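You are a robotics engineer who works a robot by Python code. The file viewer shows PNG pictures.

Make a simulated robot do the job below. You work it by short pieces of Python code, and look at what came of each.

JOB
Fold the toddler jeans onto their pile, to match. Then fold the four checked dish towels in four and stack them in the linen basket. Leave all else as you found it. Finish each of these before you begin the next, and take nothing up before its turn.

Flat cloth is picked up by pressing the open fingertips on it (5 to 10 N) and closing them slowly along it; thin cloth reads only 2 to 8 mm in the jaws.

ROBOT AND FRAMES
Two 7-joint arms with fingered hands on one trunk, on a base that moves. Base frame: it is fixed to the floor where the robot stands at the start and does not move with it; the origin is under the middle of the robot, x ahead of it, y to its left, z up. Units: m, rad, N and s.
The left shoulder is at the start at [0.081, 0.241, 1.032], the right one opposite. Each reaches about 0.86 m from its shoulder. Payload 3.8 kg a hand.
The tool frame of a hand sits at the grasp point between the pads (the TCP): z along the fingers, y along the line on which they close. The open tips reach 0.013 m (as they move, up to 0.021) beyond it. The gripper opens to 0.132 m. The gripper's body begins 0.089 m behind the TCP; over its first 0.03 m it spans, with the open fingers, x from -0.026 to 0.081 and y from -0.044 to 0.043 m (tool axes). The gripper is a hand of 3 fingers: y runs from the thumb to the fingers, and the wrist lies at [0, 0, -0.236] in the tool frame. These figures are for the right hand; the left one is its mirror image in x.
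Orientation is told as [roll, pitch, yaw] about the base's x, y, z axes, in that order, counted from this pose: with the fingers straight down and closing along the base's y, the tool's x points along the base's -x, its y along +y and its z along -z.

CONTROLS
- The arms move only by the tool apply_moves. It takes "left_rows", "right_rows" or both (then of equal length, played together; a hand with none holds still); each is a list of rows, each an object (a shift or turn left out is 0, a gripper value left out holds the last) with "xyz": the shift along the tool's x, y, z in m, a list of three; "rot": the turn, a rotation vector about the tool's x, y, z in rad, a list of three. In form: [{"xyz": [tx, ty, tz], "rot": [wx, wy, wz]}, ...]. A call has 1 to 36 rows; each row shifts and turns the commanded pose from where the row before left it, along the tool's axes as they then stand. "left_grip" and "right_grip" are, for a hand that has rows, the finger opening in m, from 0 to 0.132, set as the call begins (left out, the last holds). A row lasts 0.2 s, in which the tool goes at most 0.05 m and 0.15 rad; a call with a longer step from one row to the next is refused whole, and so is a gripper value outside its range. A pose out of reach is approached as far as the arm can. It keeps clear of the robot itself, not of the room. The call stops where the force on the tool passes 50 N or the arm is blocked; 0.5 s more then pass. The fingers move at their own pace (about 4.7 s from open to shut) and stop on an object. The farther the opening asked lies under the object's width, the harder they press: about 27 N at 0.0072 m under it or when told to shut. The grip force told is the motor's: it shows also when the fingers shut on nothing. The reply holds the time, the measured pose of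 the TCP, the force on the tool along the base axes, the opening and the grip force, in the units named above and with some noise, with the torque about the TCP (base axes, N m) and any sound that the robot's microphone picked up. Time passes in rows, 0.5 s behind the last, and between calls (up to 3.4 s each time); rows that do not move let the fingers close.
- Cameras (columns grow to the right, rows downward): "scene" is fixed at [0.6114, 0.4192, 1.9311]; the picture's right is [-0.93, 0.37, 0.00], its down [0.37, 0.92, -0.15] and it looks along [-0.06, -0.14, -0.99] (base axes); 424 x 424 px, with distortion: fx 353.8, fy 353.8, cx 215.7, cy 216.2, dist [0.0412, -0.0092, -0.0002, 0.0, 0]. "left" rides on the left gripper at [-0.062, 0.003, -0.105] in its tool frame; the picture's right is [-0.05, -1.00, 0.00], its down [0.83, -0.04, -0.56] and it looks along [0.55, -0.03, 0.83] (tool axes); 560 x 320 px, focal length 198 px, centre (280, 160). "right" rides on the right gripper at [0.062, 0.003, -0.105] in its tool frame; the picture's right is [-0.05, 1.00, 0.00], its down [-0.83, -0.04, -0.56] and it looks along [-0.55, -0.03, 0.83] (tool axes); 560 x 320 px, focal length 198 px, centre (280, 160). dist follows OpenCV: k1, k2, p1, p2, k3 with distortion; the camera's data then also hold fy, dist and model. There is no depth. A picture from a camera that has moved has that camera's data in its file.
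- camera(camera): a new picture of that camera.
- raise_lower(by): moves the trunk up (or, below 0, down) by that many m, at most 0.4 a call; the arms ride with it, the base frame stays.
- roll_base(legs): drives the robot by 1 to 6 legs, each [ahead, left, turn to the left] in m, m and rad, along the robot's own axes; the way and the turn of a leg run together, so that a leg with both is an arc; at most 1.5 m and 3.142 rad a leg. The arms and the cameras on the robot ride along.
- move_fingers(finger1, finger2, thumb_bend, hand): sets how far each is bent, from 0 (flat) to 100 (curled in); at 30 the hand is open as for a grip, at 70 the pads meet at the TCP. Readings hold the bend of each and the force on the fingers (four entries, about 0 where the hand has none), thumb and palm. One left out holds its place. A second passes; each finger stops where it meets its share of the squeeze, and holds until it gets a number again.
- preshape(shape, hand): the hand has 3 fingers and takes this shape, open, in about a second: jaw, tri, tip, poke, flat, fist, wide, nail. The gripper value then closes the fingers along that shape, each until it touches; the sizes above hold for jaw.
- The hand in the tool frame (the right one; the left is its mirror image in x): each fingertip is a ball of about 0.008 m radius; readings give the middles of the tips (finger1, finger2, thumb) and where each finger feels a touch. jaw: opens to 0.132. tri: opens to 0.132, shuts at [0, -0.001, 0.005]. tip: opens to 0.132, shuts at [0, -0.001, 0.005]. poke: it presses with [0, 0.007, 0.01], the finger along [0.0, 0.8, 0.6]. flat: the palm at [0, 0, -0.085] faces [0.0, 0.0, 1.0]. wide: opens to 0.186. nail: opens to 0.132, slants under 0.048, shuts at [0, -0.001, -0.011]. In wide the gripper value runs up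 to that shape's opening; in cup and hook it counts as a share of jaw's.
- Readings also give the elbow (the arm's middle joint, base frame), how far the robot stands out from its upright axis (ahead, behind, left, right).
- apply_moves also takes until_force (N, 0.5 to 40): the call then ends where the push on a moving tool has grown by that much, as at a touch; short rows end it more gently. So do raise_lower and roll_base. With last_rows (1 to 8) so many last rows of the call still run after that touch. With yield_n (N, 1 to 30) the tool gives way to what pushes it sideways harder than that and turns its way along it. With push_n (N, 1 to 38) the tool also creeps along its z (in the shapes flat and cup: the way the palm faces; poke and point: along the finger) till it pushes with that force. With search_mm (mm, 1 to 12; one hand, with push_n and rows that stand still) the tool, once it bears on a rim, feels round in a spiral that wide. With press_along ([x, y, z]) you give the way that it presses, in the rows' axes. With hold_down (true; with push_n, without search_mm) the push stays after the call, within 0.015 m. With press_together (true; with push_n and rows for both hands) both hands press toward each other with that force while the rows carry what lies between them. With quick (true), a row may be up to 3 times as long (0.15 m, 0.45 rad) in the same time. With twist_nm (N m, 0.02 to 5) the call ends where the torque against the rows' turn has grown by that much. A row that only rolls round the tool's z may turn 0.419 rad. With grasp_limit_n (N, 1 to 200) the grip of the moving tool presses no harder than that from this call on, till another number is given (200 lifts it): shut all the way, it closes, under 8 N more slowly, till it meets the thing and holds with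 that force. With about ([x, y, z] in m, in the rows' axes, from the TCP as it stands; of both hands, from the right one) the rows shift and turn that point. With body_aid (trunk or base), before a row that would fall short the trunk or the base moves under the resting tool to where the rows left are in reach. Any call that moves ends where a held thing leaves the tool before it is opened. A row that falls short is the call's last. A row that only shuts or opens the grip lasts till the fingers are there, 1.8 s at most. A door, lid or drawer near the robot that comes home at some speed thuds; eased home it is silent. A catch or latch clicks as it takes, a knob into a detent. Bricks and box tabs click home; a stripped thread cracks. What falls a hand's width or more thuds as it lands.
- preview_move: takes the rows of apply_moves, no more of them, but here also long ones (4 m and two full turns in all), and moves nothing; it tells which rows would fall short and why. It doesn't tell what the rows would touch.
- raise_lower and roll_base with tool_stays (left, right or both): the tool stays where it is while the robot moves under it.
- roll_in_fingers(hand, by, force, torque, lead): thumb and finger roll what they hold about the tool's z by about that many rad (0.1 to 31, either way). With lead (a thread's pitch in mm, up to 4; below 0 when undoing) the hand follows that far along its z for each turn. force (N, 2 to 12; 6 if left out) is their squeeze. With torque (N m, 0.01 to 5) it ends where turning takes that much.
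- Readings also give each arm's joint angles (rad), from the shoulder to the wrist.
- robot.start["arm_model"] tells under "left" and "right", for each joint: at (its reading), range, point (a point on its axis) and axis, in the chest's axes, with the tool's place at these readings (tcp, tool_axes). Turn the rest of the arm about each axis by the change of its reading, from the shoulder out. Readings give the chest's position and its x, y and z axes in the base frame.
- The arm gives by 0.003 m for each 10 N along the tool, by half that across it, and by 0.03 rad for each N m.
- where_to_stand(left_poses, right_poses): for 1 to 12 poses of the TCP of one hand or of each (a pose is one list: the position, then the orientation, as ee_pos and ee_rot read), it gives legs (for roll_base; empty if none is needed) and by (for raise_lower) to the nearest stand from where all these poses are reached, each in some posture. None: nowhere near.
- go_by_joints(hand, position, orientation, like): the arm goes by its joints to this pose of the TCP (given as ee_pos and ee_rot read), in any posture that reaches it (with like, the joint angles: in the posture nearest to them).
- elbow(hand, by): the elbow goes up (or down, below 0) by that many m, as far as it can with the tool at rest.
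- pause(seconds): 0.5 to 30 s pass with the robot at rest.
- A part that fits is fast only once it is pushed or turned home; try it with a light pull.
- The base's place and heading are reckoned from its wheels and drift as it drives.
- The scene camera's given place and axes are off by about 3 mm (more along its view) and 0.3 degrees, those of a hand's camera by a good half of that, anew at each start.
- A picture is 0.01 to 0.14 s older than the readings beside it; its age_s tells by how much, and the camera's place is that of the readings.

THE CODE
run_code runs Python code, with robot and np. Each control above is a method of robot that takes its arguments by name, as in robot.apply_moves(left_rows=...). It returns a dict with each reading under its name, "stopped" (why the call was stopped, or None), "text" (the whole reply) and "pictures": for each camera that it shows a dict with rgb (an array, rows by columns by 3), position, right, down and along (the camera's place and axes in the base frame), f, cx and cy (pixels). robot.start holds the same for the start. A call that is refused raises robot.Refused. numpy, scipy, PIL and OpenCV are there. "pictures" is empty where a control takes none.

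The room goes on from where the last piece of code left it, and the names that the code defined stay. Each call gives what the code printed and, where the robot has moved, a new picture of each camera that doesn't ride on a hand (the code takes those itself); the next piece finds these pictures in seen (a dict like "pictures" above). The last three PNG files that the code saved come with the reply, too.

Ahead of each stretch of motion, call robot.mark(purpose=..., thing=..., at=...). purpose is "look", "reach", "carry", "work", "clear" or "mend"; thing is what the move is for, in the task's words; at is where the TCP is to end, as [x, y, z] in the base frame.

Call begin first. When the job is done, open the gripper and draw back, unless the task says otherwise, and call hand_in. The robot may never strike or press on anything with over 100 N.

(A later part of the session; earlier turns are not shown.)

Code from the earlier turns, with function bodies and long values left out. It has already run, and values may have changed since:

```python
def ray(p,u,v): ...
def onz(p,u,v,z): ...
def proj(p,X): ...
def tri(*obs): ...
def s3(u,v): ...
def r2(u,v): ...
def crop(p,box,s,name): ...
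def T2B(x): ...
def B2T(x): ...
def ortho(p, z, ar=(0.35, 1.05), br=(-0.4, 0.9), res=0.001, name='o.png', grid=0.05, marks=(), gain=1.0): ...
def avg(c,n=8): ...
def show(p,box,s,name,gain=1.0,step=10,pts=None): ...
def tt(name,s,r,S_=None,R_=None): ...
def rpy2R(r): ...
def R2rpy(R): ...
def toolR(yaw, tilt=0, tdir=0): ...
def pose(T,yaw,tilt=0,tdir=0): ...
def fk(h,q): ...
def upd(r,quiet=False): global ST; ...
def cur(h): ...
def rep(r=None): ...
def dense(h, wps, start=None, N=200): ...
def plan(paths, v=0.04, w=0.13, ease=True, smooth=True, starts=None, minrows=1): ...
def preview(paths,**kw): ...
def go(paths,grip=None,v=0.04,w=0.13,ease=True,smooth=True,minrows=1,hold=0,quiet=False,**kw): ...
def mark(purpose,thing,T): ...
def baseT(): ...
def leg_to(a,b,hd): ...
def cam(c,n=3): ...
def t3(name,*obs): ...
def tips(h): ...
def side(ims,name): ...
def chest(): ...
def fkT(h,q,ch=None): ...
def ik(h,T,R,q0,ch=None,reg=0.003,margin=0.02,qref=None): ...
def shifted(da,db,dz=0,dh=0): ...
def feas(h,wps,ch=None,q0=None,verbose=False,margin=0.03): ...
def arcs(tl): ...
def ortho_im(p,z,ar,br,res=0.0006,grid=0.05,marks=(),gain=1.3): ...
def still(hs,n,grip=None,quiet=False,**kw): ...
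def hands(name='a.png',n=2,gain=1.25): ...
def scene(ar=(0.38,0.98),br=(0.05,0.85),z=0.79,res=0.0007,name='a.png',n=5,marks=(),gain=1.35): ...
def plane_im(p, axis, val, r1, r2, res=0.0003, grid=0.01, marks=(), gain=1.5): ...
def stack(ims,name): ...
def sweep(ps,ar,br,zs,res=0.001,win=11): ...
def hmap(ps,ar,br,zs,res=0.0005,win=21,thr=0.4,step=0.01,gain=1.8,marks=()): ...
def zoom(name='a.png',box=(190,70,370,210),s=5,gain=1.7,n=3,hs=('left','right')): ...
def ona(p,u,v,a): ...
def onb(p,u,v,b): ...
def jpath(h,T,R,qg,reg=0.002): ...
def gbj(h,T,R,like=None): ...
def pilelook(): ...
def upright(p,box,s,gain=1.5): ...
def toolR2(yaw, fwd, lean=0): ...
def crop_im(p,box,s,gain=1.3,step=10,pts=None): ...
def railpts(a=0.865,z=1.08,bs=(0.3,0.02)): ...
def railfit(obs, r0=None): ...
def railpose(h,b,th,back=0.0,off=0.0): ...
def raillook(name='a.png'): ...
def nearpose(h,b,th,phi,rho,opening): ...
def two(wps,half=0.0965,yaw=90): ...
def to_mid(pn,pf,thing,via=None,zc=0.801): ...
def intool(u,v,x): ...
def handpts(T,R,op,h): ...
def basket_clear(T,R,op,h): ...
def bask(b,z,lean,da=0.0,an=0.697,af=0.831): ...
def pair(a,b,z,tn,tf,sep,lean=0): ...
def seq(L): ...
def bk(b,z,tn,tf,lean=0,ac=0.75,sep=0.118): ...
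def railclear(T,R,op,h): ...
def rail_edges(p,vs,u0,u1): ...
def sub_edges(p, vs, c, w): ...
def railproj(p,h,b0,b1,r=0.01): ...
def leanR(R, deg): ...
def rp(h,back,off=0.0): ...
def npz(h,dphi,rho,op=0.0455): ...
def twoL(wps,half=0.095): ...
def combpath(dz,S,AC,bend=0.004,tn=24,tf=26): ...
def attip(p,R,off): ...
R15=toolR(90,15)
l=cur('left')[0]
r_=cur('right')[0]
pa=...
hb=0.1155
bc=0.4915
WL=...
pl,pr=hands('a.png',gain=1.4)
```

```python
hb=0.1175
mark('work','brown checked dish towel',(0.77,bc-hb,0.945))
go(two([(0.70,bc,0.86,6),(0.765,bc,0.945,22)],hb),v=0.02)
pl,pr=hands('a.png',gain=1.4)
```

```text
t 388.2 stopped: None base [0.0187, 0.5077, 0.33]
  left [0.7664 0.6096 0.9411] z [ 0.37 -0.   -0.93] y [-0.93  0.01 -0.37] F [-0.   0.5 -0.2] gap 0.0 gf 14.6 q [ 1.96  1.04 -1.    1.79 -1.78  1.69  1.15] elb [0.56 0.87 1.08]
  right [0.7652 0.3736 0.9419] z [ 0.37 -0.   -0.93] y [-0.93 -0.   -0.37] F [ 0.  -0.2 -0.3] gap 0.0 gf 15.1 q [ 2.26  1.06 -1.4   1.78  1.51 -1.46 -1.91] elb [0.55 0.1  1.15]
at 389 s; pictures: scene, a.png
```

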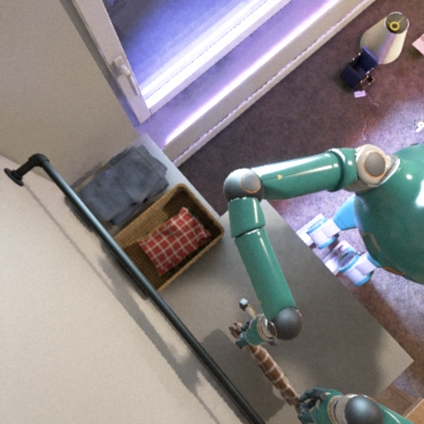

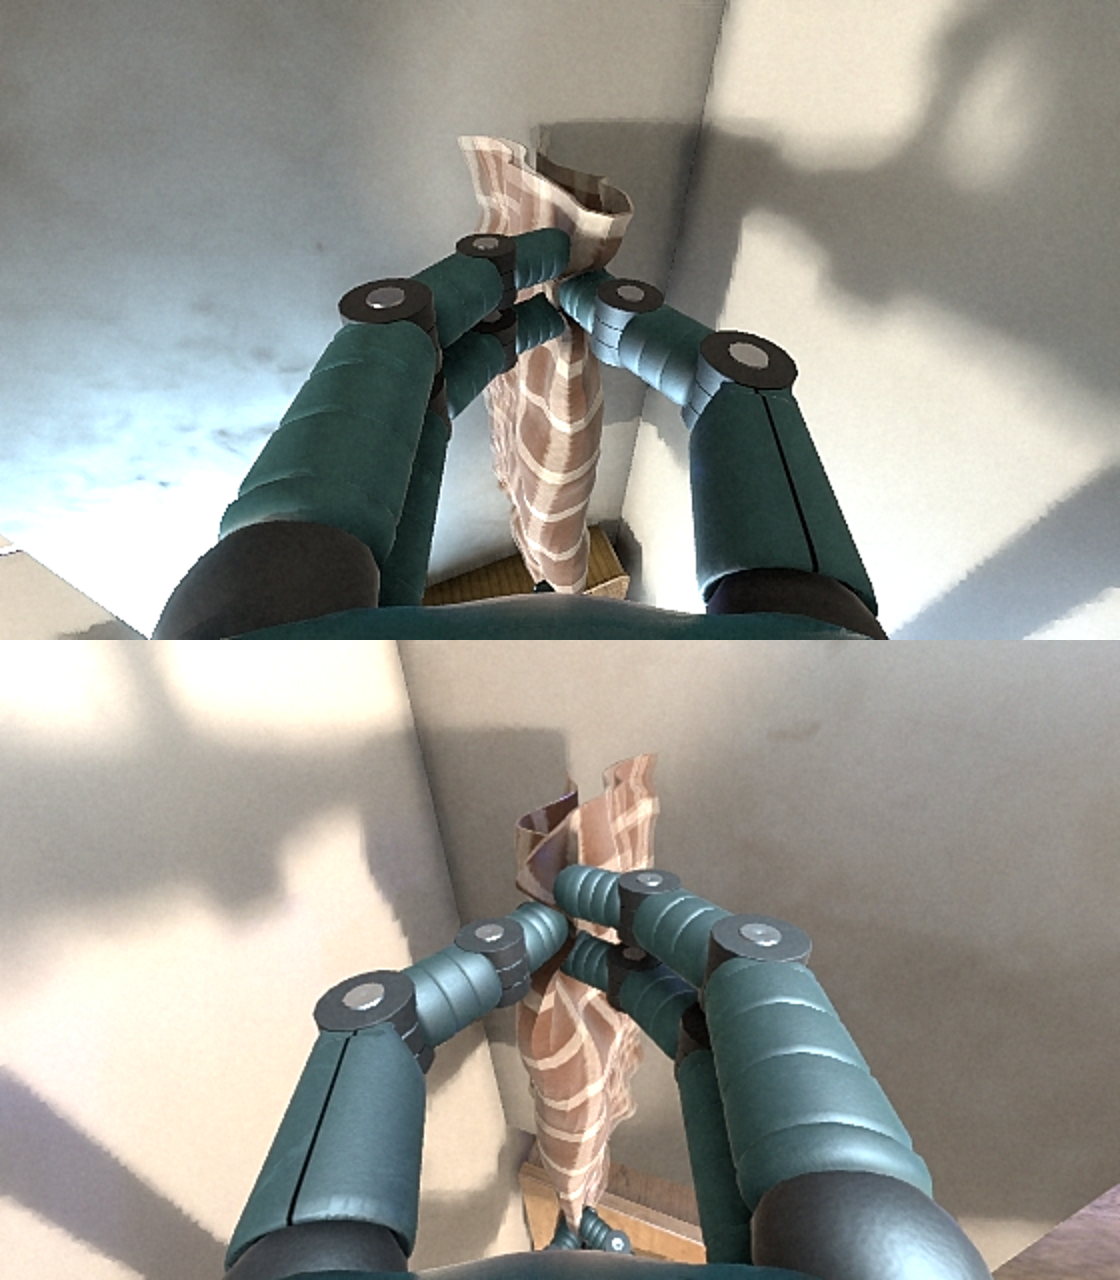

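```python
pa=two([(0.805,bc,0.93,32),(0.785,bc,0.904,36),(0.74,bc,0.872,40),(0.70,bc,0.835,42),(0.665,bc,0.812,42),(0.645,bc,0.808,40)],hb)
pv=preview(pa,v=0.018)
if 'every row' in pv['text']:
    mark('work','brown checked dish towel',(0.645,bc-hb,0.808))
    go(pa,v=0.018)
    pl,pr=hands('b.png',gain=1.4);ps=scene(ar=(0.48,0.9),br=(0.3,0.75),res=0.0004,name='a.png',gain=1.7,n=8)
```

```text
16 rows: every row is in reach
left fingertips at the last pose, as now bent (base frame): [[0.412, 0.795, 0.802], [0.42, 0.772, 0.802], [0.424, 0.786, 0.81]]
right fingertips at the last pose, as now bent (base frame): [[0.495, 0.549, 0.801], [0.489, 0.572, 0.801], [0.499, 0.563, 0.81]]
t 393.5 stopped: None base [0.0187, 0.5077, 0.33]
  left [0.6445 0.6084 0.8072] z [ 0.64 -0.   -0.76] y [-0.76  0.   -0.64] F [0.  0.6 0.2] gap 0.0 gf 15.0 q [ 1.63  1.08 -1.23  2.51 -2.48  1.71  1.74] elb [0.53 0.9  0.99]
  right [0.6452 0.3744 0.8075] z [ 0.64 -0.   -0.76] y [-0.76 -0.   -0.64] F [-0.2  0.1 -0.7] gap 0.0 gf 14.6 q [ 2.02  1.02 -1.63  2.47  0.74 -1.57 -1.14] elb [0.56 0.09 1.08]
at 394 s; pictures: scene, b.png, a.png
```

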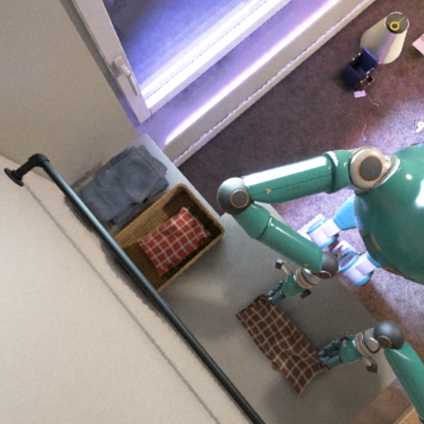

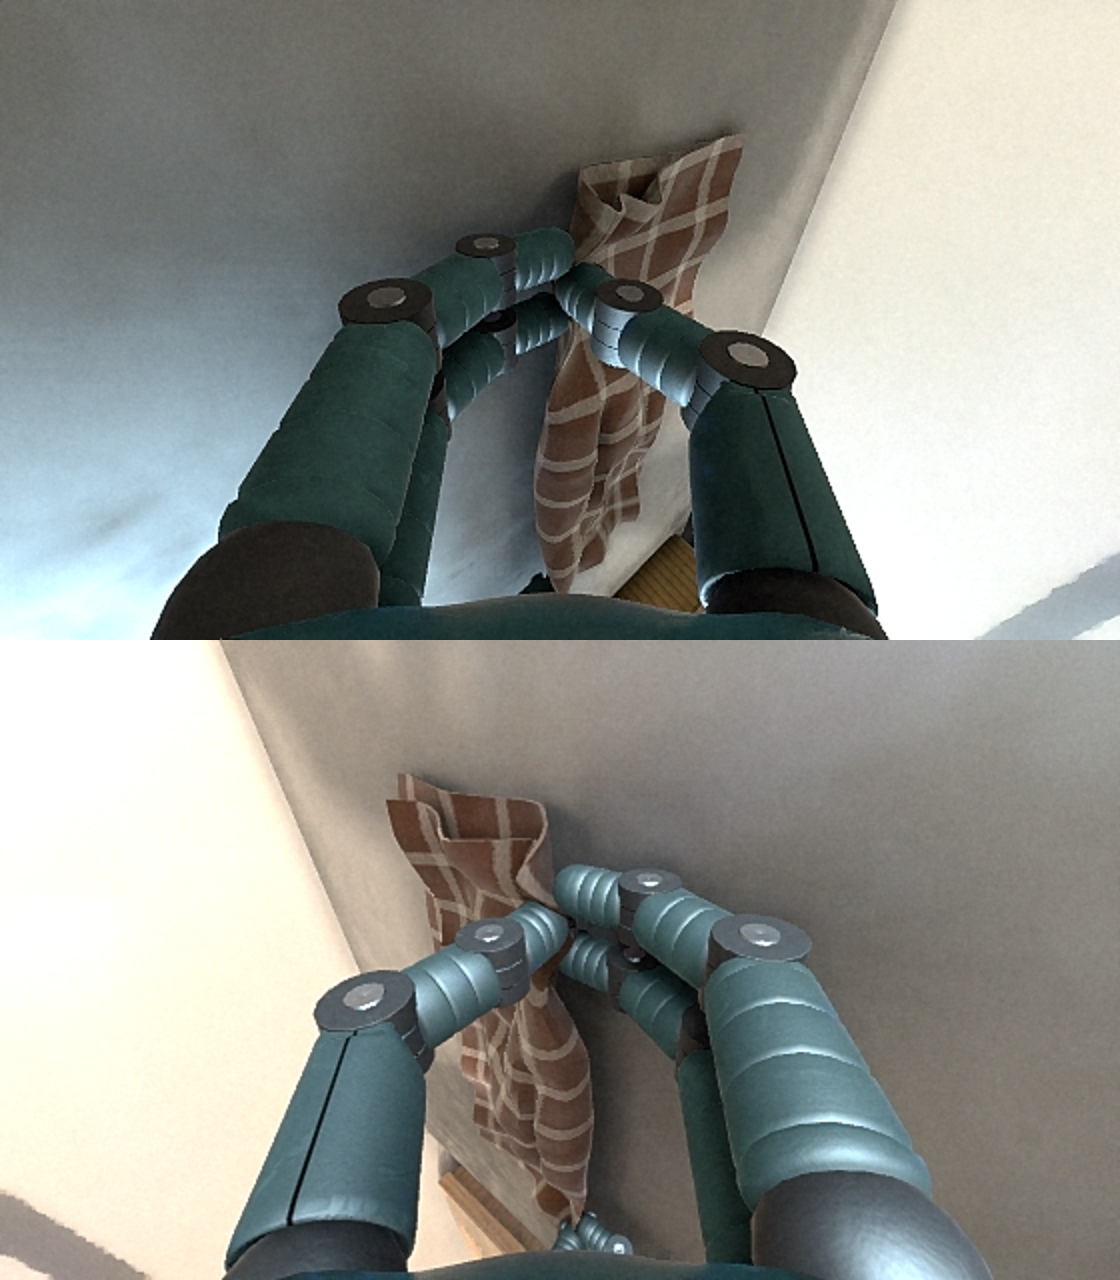

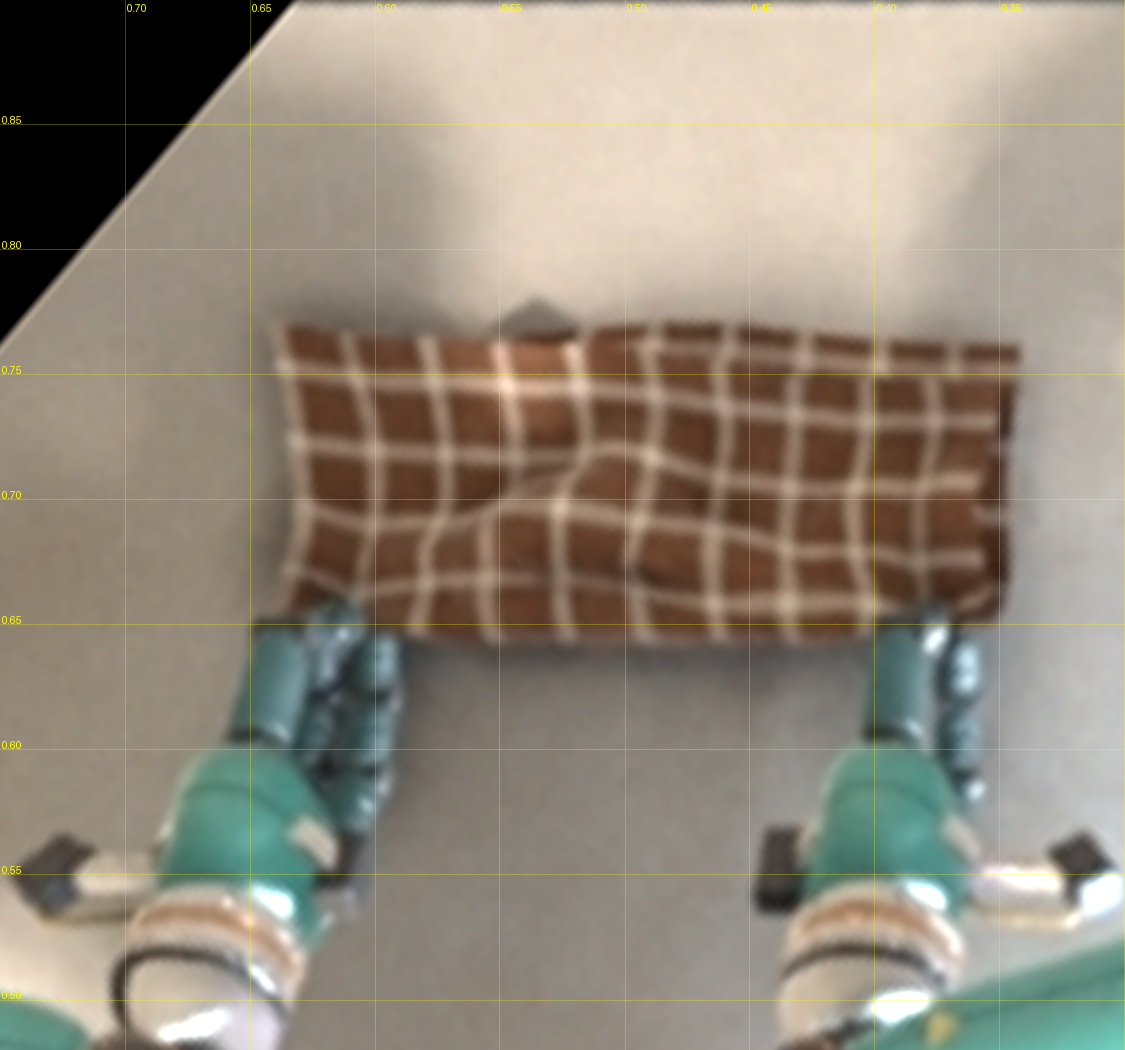

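```python
mark('clear','brown checked dish towel',(0.625,bc-hb,0.84))
go(two([(0.636,bc,0.809,28)],hb),v=0.003,w=0.05,grip={'left':0.024,'right':0.024},minrows=5,ease=False,quiet=True)
a0=0.706
appr={'left':[((0.622,bc+hb,0.835),toolR(90,22)),((0.70,0.555,0.865),toolR(45,4)),((a0+0.044,0.497,0.842),toolR2(0,-4))],
      'right':[((0.622,bc-hb,0.835),toolR(90,22)),((0.625,0.42,0.865),toolR(45,12)),((a0-0.044,0.497,0.84),toolR2(0,7))]}
print(robot.preview_move(**plan({h:appr[h]+[pair(a0,0.497,0.797,7,-4,0.088)[h]] for h in appr},v=0.04))['text'].split('\n')[0])
for db in (0.27,0.32):
  for tn,tf in ((32,24),(36,24),(36,20)):
    L1,L2=combpath(0.042,0.085,0.755,-0.01,tn,tf)
    sh=lambda x:{h:(np.array(x[h][0])+[0,db,0],x[h][1]) for h in x}
    P=seq([sh(x) for x in [pair(0.72,0.28,0.95,22,10,0.086)]+L1[::2]+L2])
    rows=plan({h:appr[h][1:]+P[h] for h in P},v=0.049,w=0.147,ease=False)
    print(db,tn,tf,len(rows['left_rows']),robot.preview_move(**rows)['text'].split('\n')[0][:170])
```

```text
every row is in reach
0.27 32 24 30 left hand would fall short: row 30 (row 30: the arm is stretched; short by 0.032 m and 0.087 rad; no clear posture reaches the last pose from here; it does with the base 
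0.27 36 24 30 left hand would fall short: row 30 (row 30: the arm is stretched; short by 0.032 m and 0.087 rad; no clear posture reaches the last pose from here; it does with the base 
0.27 36 20 30 left hand would fall short: row 28, 29, 30 (row 28: the arm is stretched; short by 0.018 m and 0.035 rad; no clear posture reaches the last pose from here; it does with t
0.32 32 24 32 every row is in reach
0.32 36 24 32 every row is in reach
0.32 36 20 32 every row is in reach
at 395 s; pictures: scene
```

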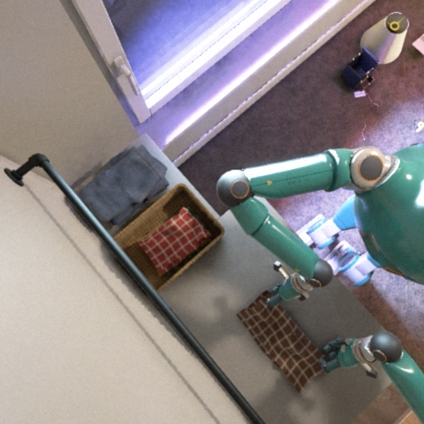

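```python
mark('reach','brown checked dish towel',(a0-0.044,0.497,0.84))
go(appr,v=0.03,grip={'left':0.032,'right':0.032})
pl,pr=hands('b.png',4,gain=1.4)
side([ortho_im(p,0.787,(0.60,0.80),(0.32,0.67),0.0004,grid=0.02,gain=1.6,marks=[(a0+0.044,0.497),(a0-0.044,0.497)]) for p in (pl,pr)],'a.png')
crop_im(pl,(180,255,380,305),8,1.2).save('c.png')
```

```text
t 399.0 stopped: None base [0.0187, 0.5077, 0.33]
  left [0.7504 0.4974 0.8414] z [-0.07  0.   -1.  ] y [-0.  1.  0.] F [-0.3  0.6 -0.4] gap 0.0325 gf 0.1 q [ 1.99  0.6  -1.15  1.23 -1.58  1.73 -0.5 ] elb [0.6  0.74 1.04]
  right [0.6623 0.4972 0.8401] z [ 0.13 -0.   -0.99] y [-0.  1. -0.] F [-0.1 -0.3 -0.1] gap 0.0328 gf 0.1 q [ 2.14  0.7  -1.4   1.77  1.57 -1.48 -0.03] elb [0.59 0.2  1.09]
at 399 s; pictures: scene, b.png, a.png, c.png
```

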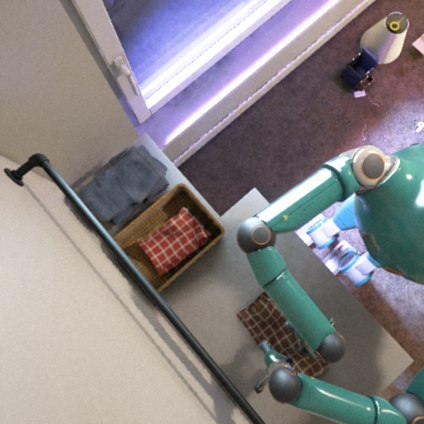

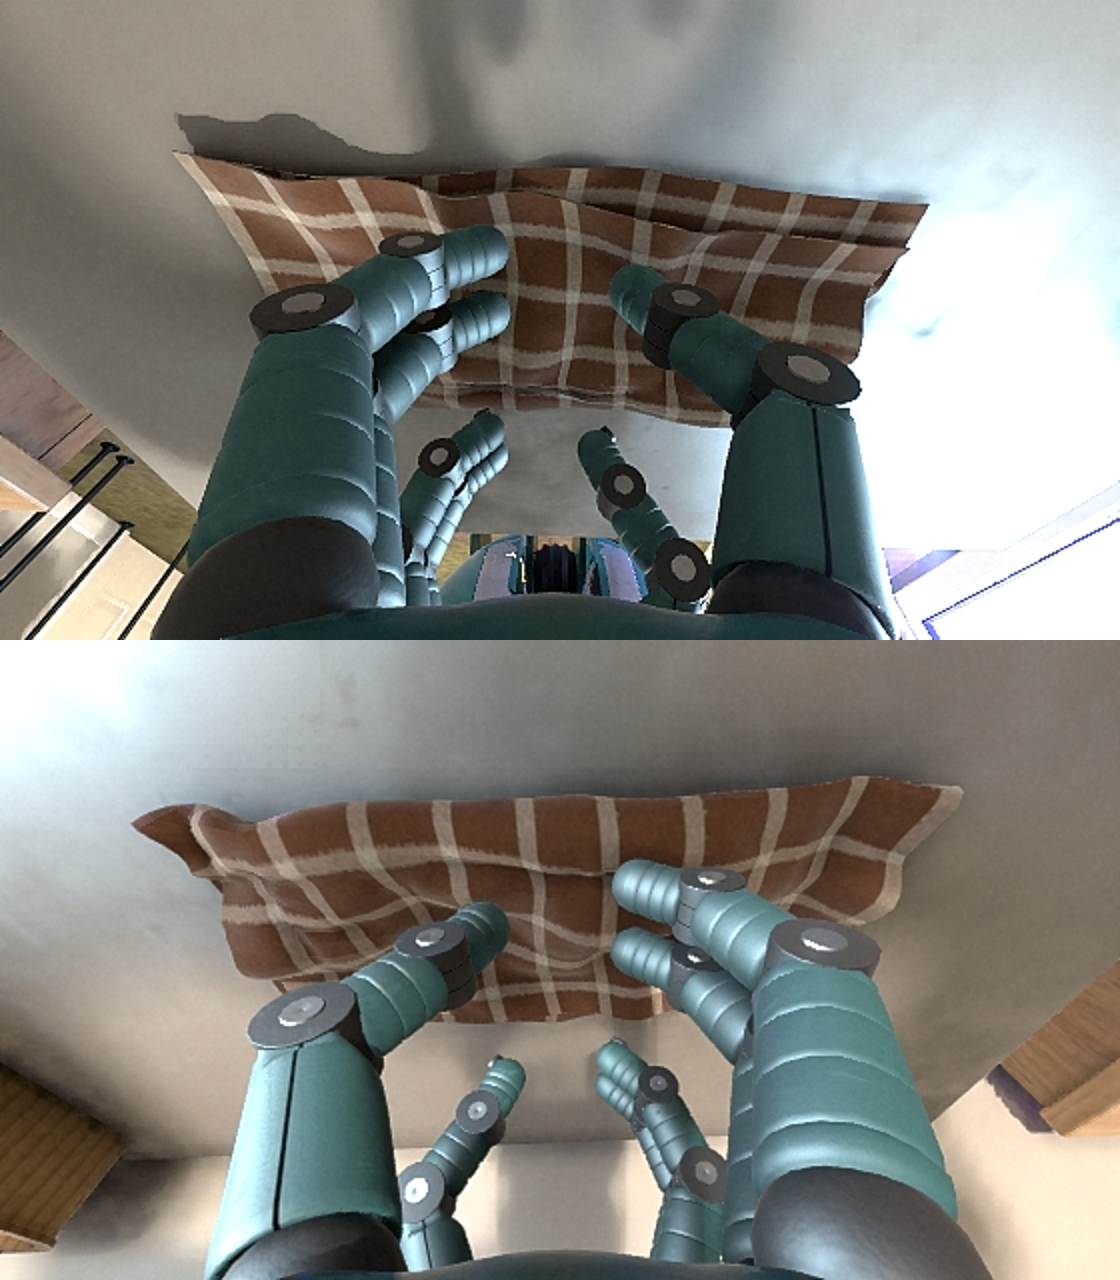

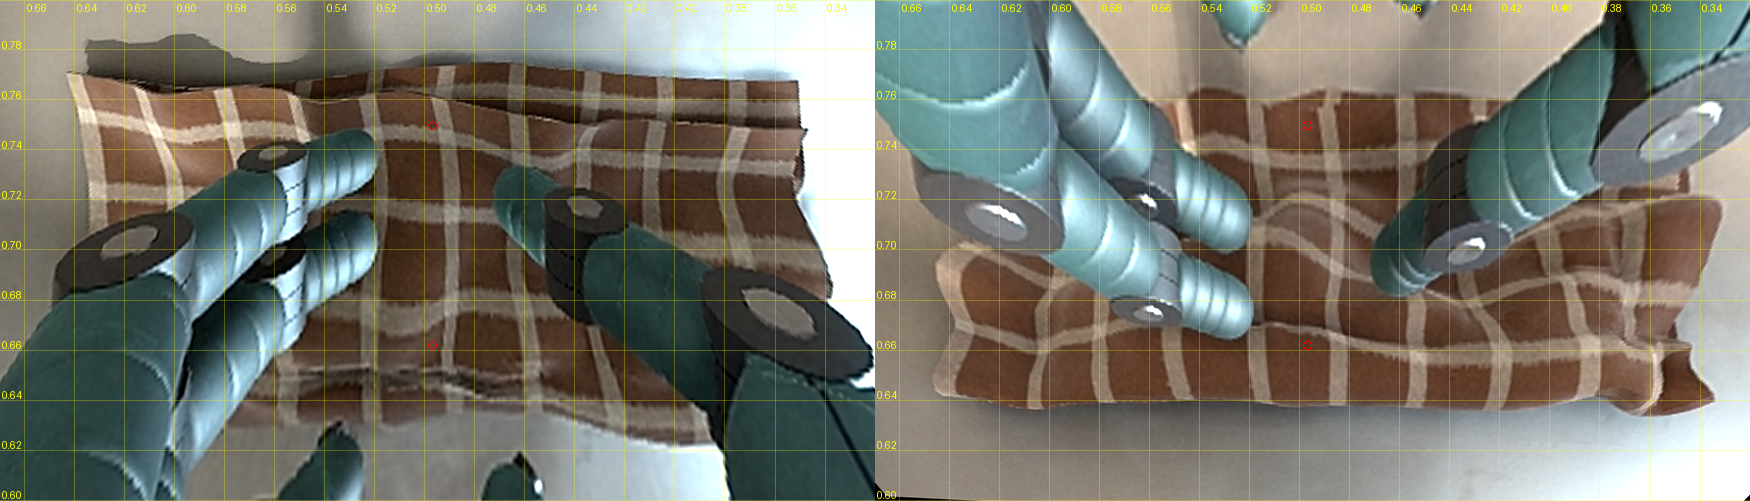

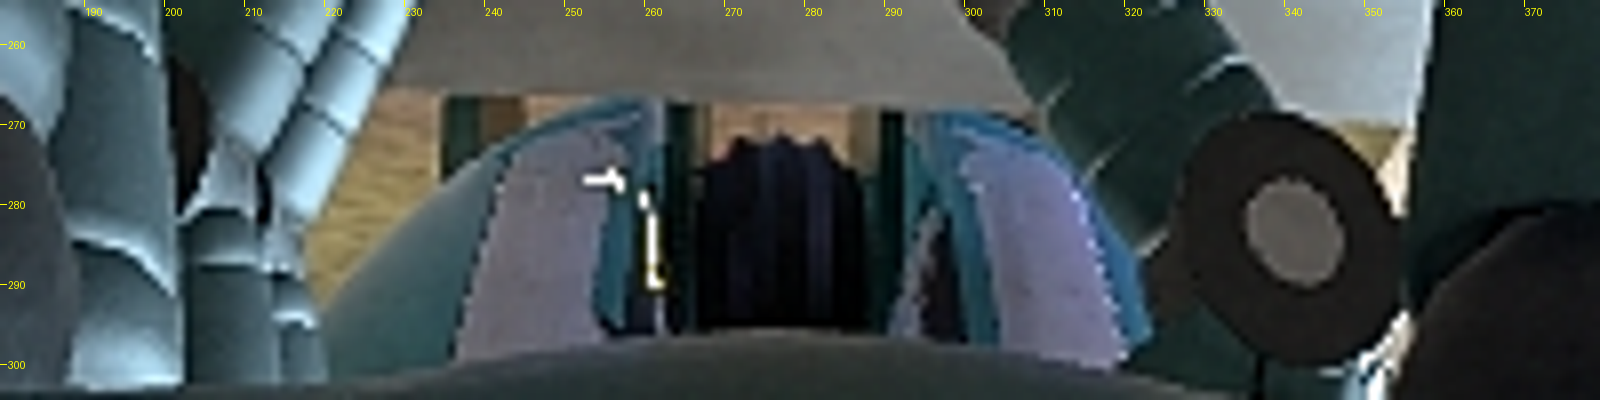

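```python
pa={'left':[((0.743,0.498,0.801),toolR2(0,-4))],'right':[((0.659,0.496,0.801),toolR2(0,6))]}
pv=preview(pa,v=0.02)
if 'every row' in pv['text']:
    mark('reach','brown checked dish towel',(0.659,0.496,0.796))
    go(pa,v=0.015,quiet=True)
    still(['left','right'],4,push_n=6)
    hands('a.png',gain=1.4)
    mark('work','brown checked dish towel',(0.659,0.496,0.796))
    still(['left','right'],9,grip={'left':0.0,'right':0.0},push_n=6,grasp_limit_n=15)
    pl,pr=hands('b.png',gain=1.4)
```

```text
4 rows: every row is in reach
left fingertips at the last pose, as now bent (base frame): [[0.548, 0.737, 0.795], [0.525, 0.729, 0.797], [0.552, 0.687, 0.797]]
right fingertips at the last pose, as now bent (base frame): [[0.447, 0.699, 0.795], [0.47, 0.707, 0.797], [0.474, 0.656, 0.797]]
t 401.8 stopped: None base [0.0187, 0.5077, 0.33]
  left [0.7426 0.4976 0.7978] z [-0.06  0.   -1.  ] y [0. 1. 0.] F [-0.4  1.   6.9] gap 0.033 gf 0.1 q [ 1.92  0.61 -1.18  1.29 -1.63  1.66 -0.48] elb [0.6  0.74 1.02]
  right [0.6589 0.497  0.795 ] z [ 0.11  0.01 -0.99] y [-0.    1.    0.01] F [-1.   0.1  5.7] gap 0.0334 gf 0.0 q [ 2.06  0.69 -1.44  1.77  1.5  -1.43 -0.03] elb [0.6  0.2  1.07]
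t 405.7 stopped: None base [0.0187, 0.5077, 0.33]
  left [0.7421 0.4972 0.7981] z [-0.06 -0.   -1.  ] y [ 0.  1. -0.] F [-0.6  0.8  5.5] gap 0.0 gf 15.0 q [ 1.92  0.61 -1.18  1.29 -1.63  1.66 -0.48] elb [0.6  0.74 1.02]
  right [0.6601 0.4976 0.7964] z [ 0.11  0.01 -0.99] y [-0.    1.    0.01] F [1.2 0.4 6.7] gap 0.0 gf 15.0 q [ 2.07  0.68 -1.43  1.77  1.5  -1.43 -0.03] elb [0.6  0.2  1.07]
at 406 s; pictures: scene, a.png, b.png
```

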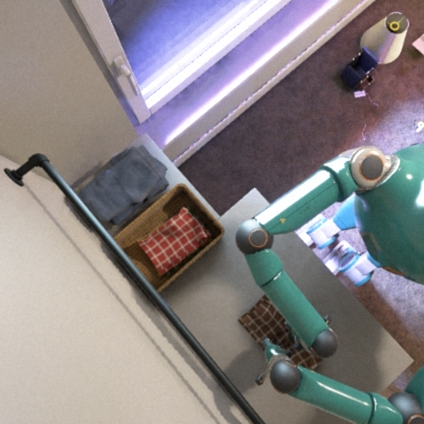

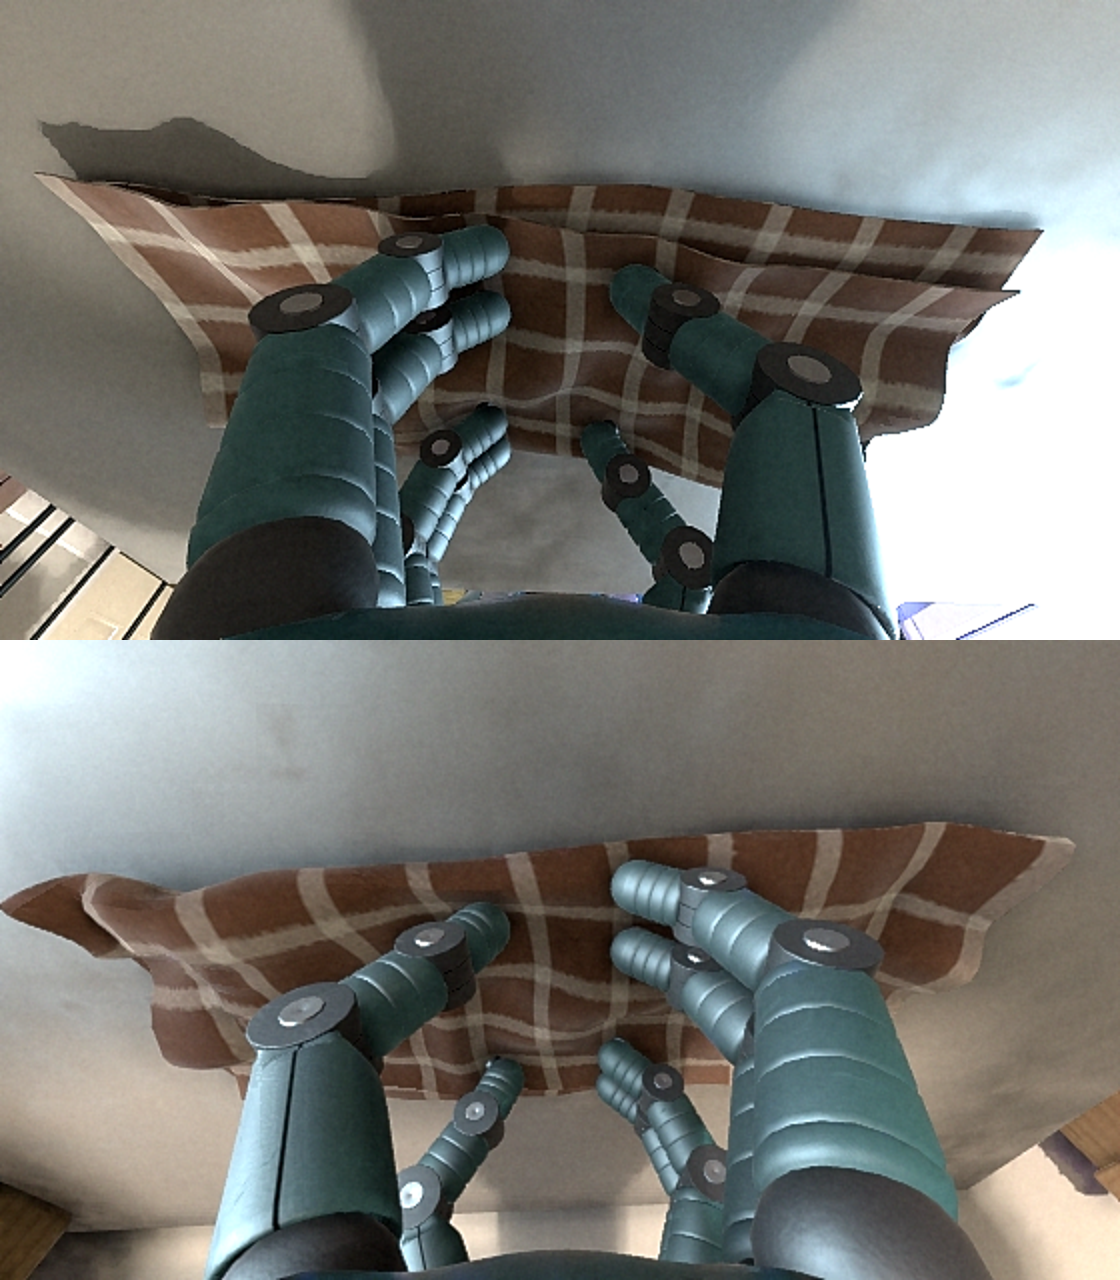

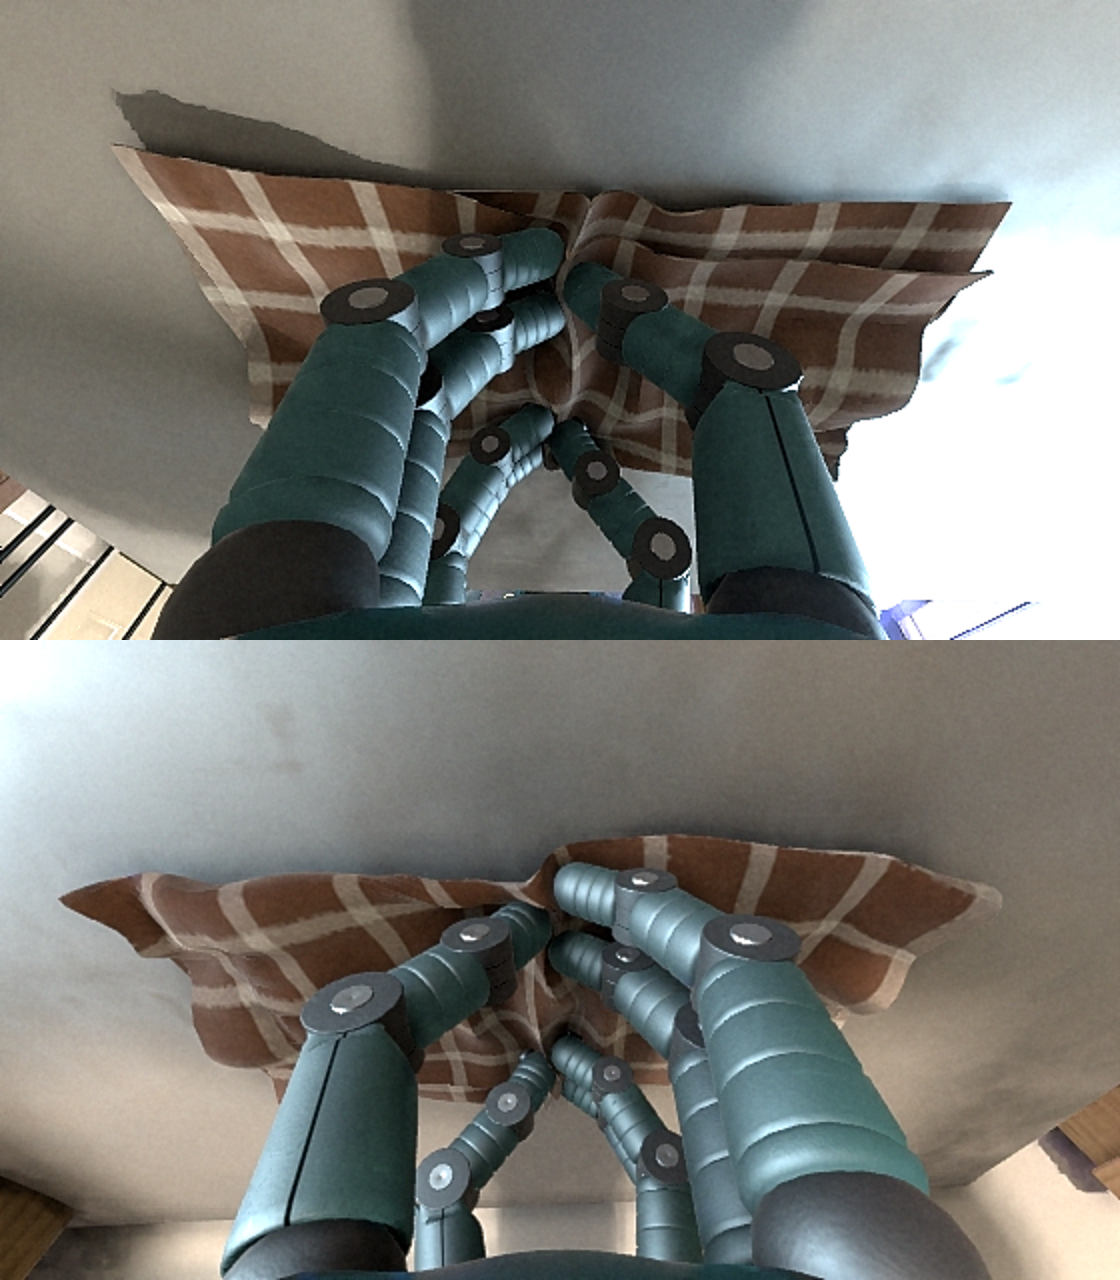

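```python
S=0.081
mark('work','brown checked dish towel',(0.69,0.555,0.948))
pa=seq([pair(0.705,0.505,0.86,11,1,S),pair(0.735,0.555,0.948,28,19,S,8)])
pv=preview(pa,v=0.022)
if 'every row' in pv['text']:
    go(pa,v=0.022)
    hands('a.png',gain=1.4)
```

```text
10 rows: every row is in reach
left fingertips at the last pose, as now bent (base frame): [[0.567, 0.787, 0.945], [0.546, 0.779, 0.936], [0.562, 0.767, 0.939]]
right fingertips at the last pose, as now bent (base frame): [[0.471, 0.751, 0.935], [0.493, 0.754, 0.945], [0.487, 0.737, 0.939]]
t 408.2 stopped: None base [0.0187, 0.5077, 0.33]
  left [0.7761 0.555  0.9448] z [ 0.32  0.13 -0.94] y [-0.    0.99  0.14] F [-0.9  0.6 -0.1] gap 0.0 gf 14.7 q [ 2.13  0.82 -1.17  1.57 -1.78  1.78 -0.4 ] elb [0.59 0.79 1.11]
  right [0.6954 0.5541 0.9438] z [ 0.47  0.12 -0.88] y [0.   0.99 0.14] F [ 0.8 -0.1 -0.7] gap 0.0 gf 14.8 q [ 2.31  0.67 -1.33  1.81  1.36 -1.48  0.15] elb [0.59 0.22 1.15]
at 409 s; pictures: scene, a.png
```

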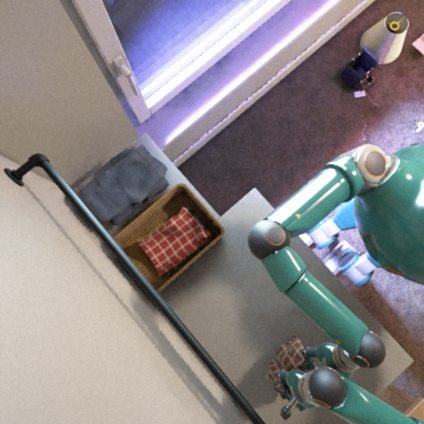

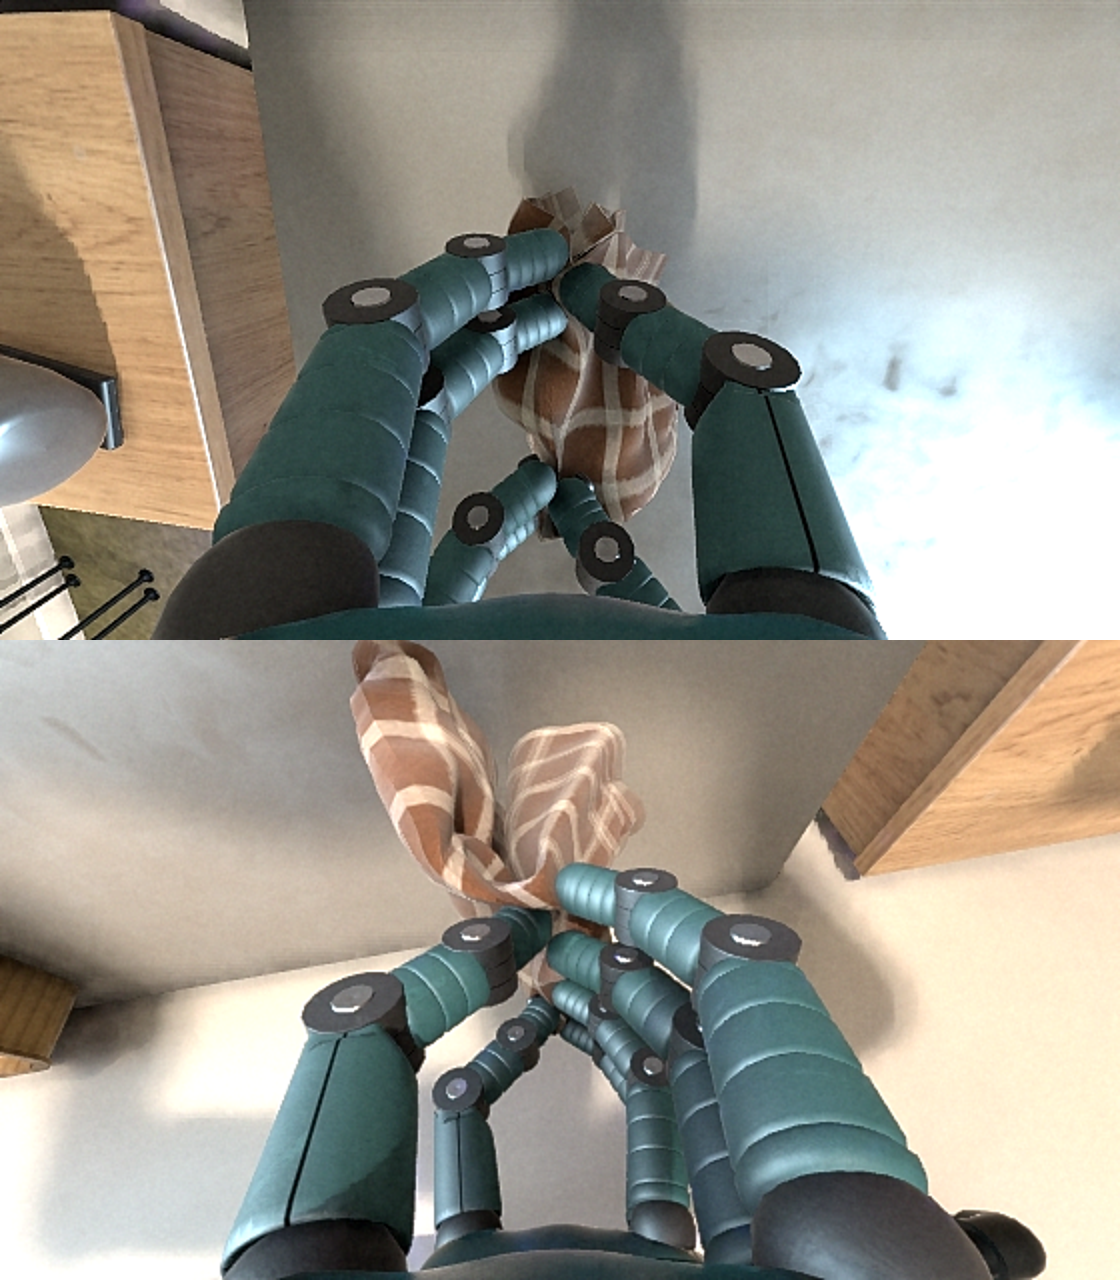

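```python
for db in (0.33,):
  for tn,tf,AC in ((20,12,0.745),(22,14,0.75),(24,17,0.75),(18,12,0.745),(26,20,0.755)):
    L1,L2=combpath(0.042,S,AC,-0.01,tn,tf)
    sh=lambda x:{h:(np.array(x[h][0])+[0,db,0],x[h][1]) for h in x}
    P=seq([sh(x) for x in L1+L2])
    rows=plan(P,v=0.02,w=0.14,ease=False)
    e,q=feas('right',P['right']);
    print(db,tn,tf,AC,len(rows['left_rows']),robot.preview_move(**rows)['text'].split('\n')[0][:150],'elbow b',round(fkT('right',q)[2][3][1]-db,3))
```

```text
0.33 20 12 0.745 14 every row is in reach elbow b -0.303
0.33 22 14 0.75 14 every row is in reach elbow b -0.303
0.33 24 17 0.75 14 every row is in reach elbow b -0.305
0.33 18 12 0.745 14 every row is in reach elbow b -0.301
0.33 26 20 0.755 14 every row is in reach elbow b -0.305
at 411 s; pictures: scene
```

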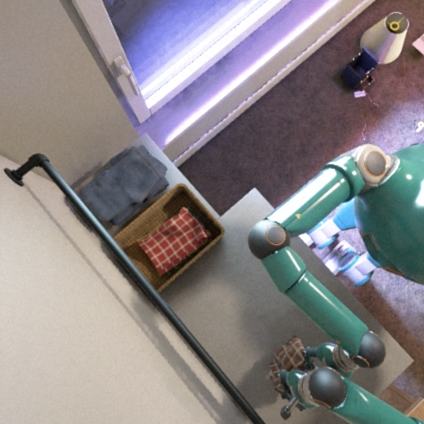

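```python
mark('carry','brown checked dish towel',(0.695,0.225,0.944))
upd(robot.roll_base(legs=[leg_to(0.184,0.14,0)]))
print(baseT())
pl,pr=hands('b.png',3,gain=1.3)
side([ortho_im(p,0.857,(0.58,0.93),(-0.1,0.2),0.0004,grid=0.02,gain=1.3) for p in (pl,pr)],'a.png')
```

```text
t 413.9 stopped: None base [0.125, 0.1932, 0.338]
  left [0.7757 0.2238 0.9449] z [ 0.32  0.14 -0.94] y [-0.    0.99  0.14] F [-1.3  0.8  0. ] gap 0.0 gf 14.4 q [ 2.13  0.82 -1.17  1.57 -1.78  1.78 -0.4 ] elb [0.58 0.46 1.11]
  right [0.6948 0.2226 0.9442] z [ 0.47  0.12 -0.88] y [-0.    0.99  0.14] F [ 0.8  0.1 -1. ] gap 0.0 gf 15.1 q [ 2.31  0.67 -1.33  1.82  1.36 -1.48  0.15] elb [ 0.59 -0.11  1.15]
(np.float64(0.18108958939103728), np.float64(0.14197816949864345), np.float64(0.006387442121077391))
at 415 s; pictures: scene, b.png, a.png
```

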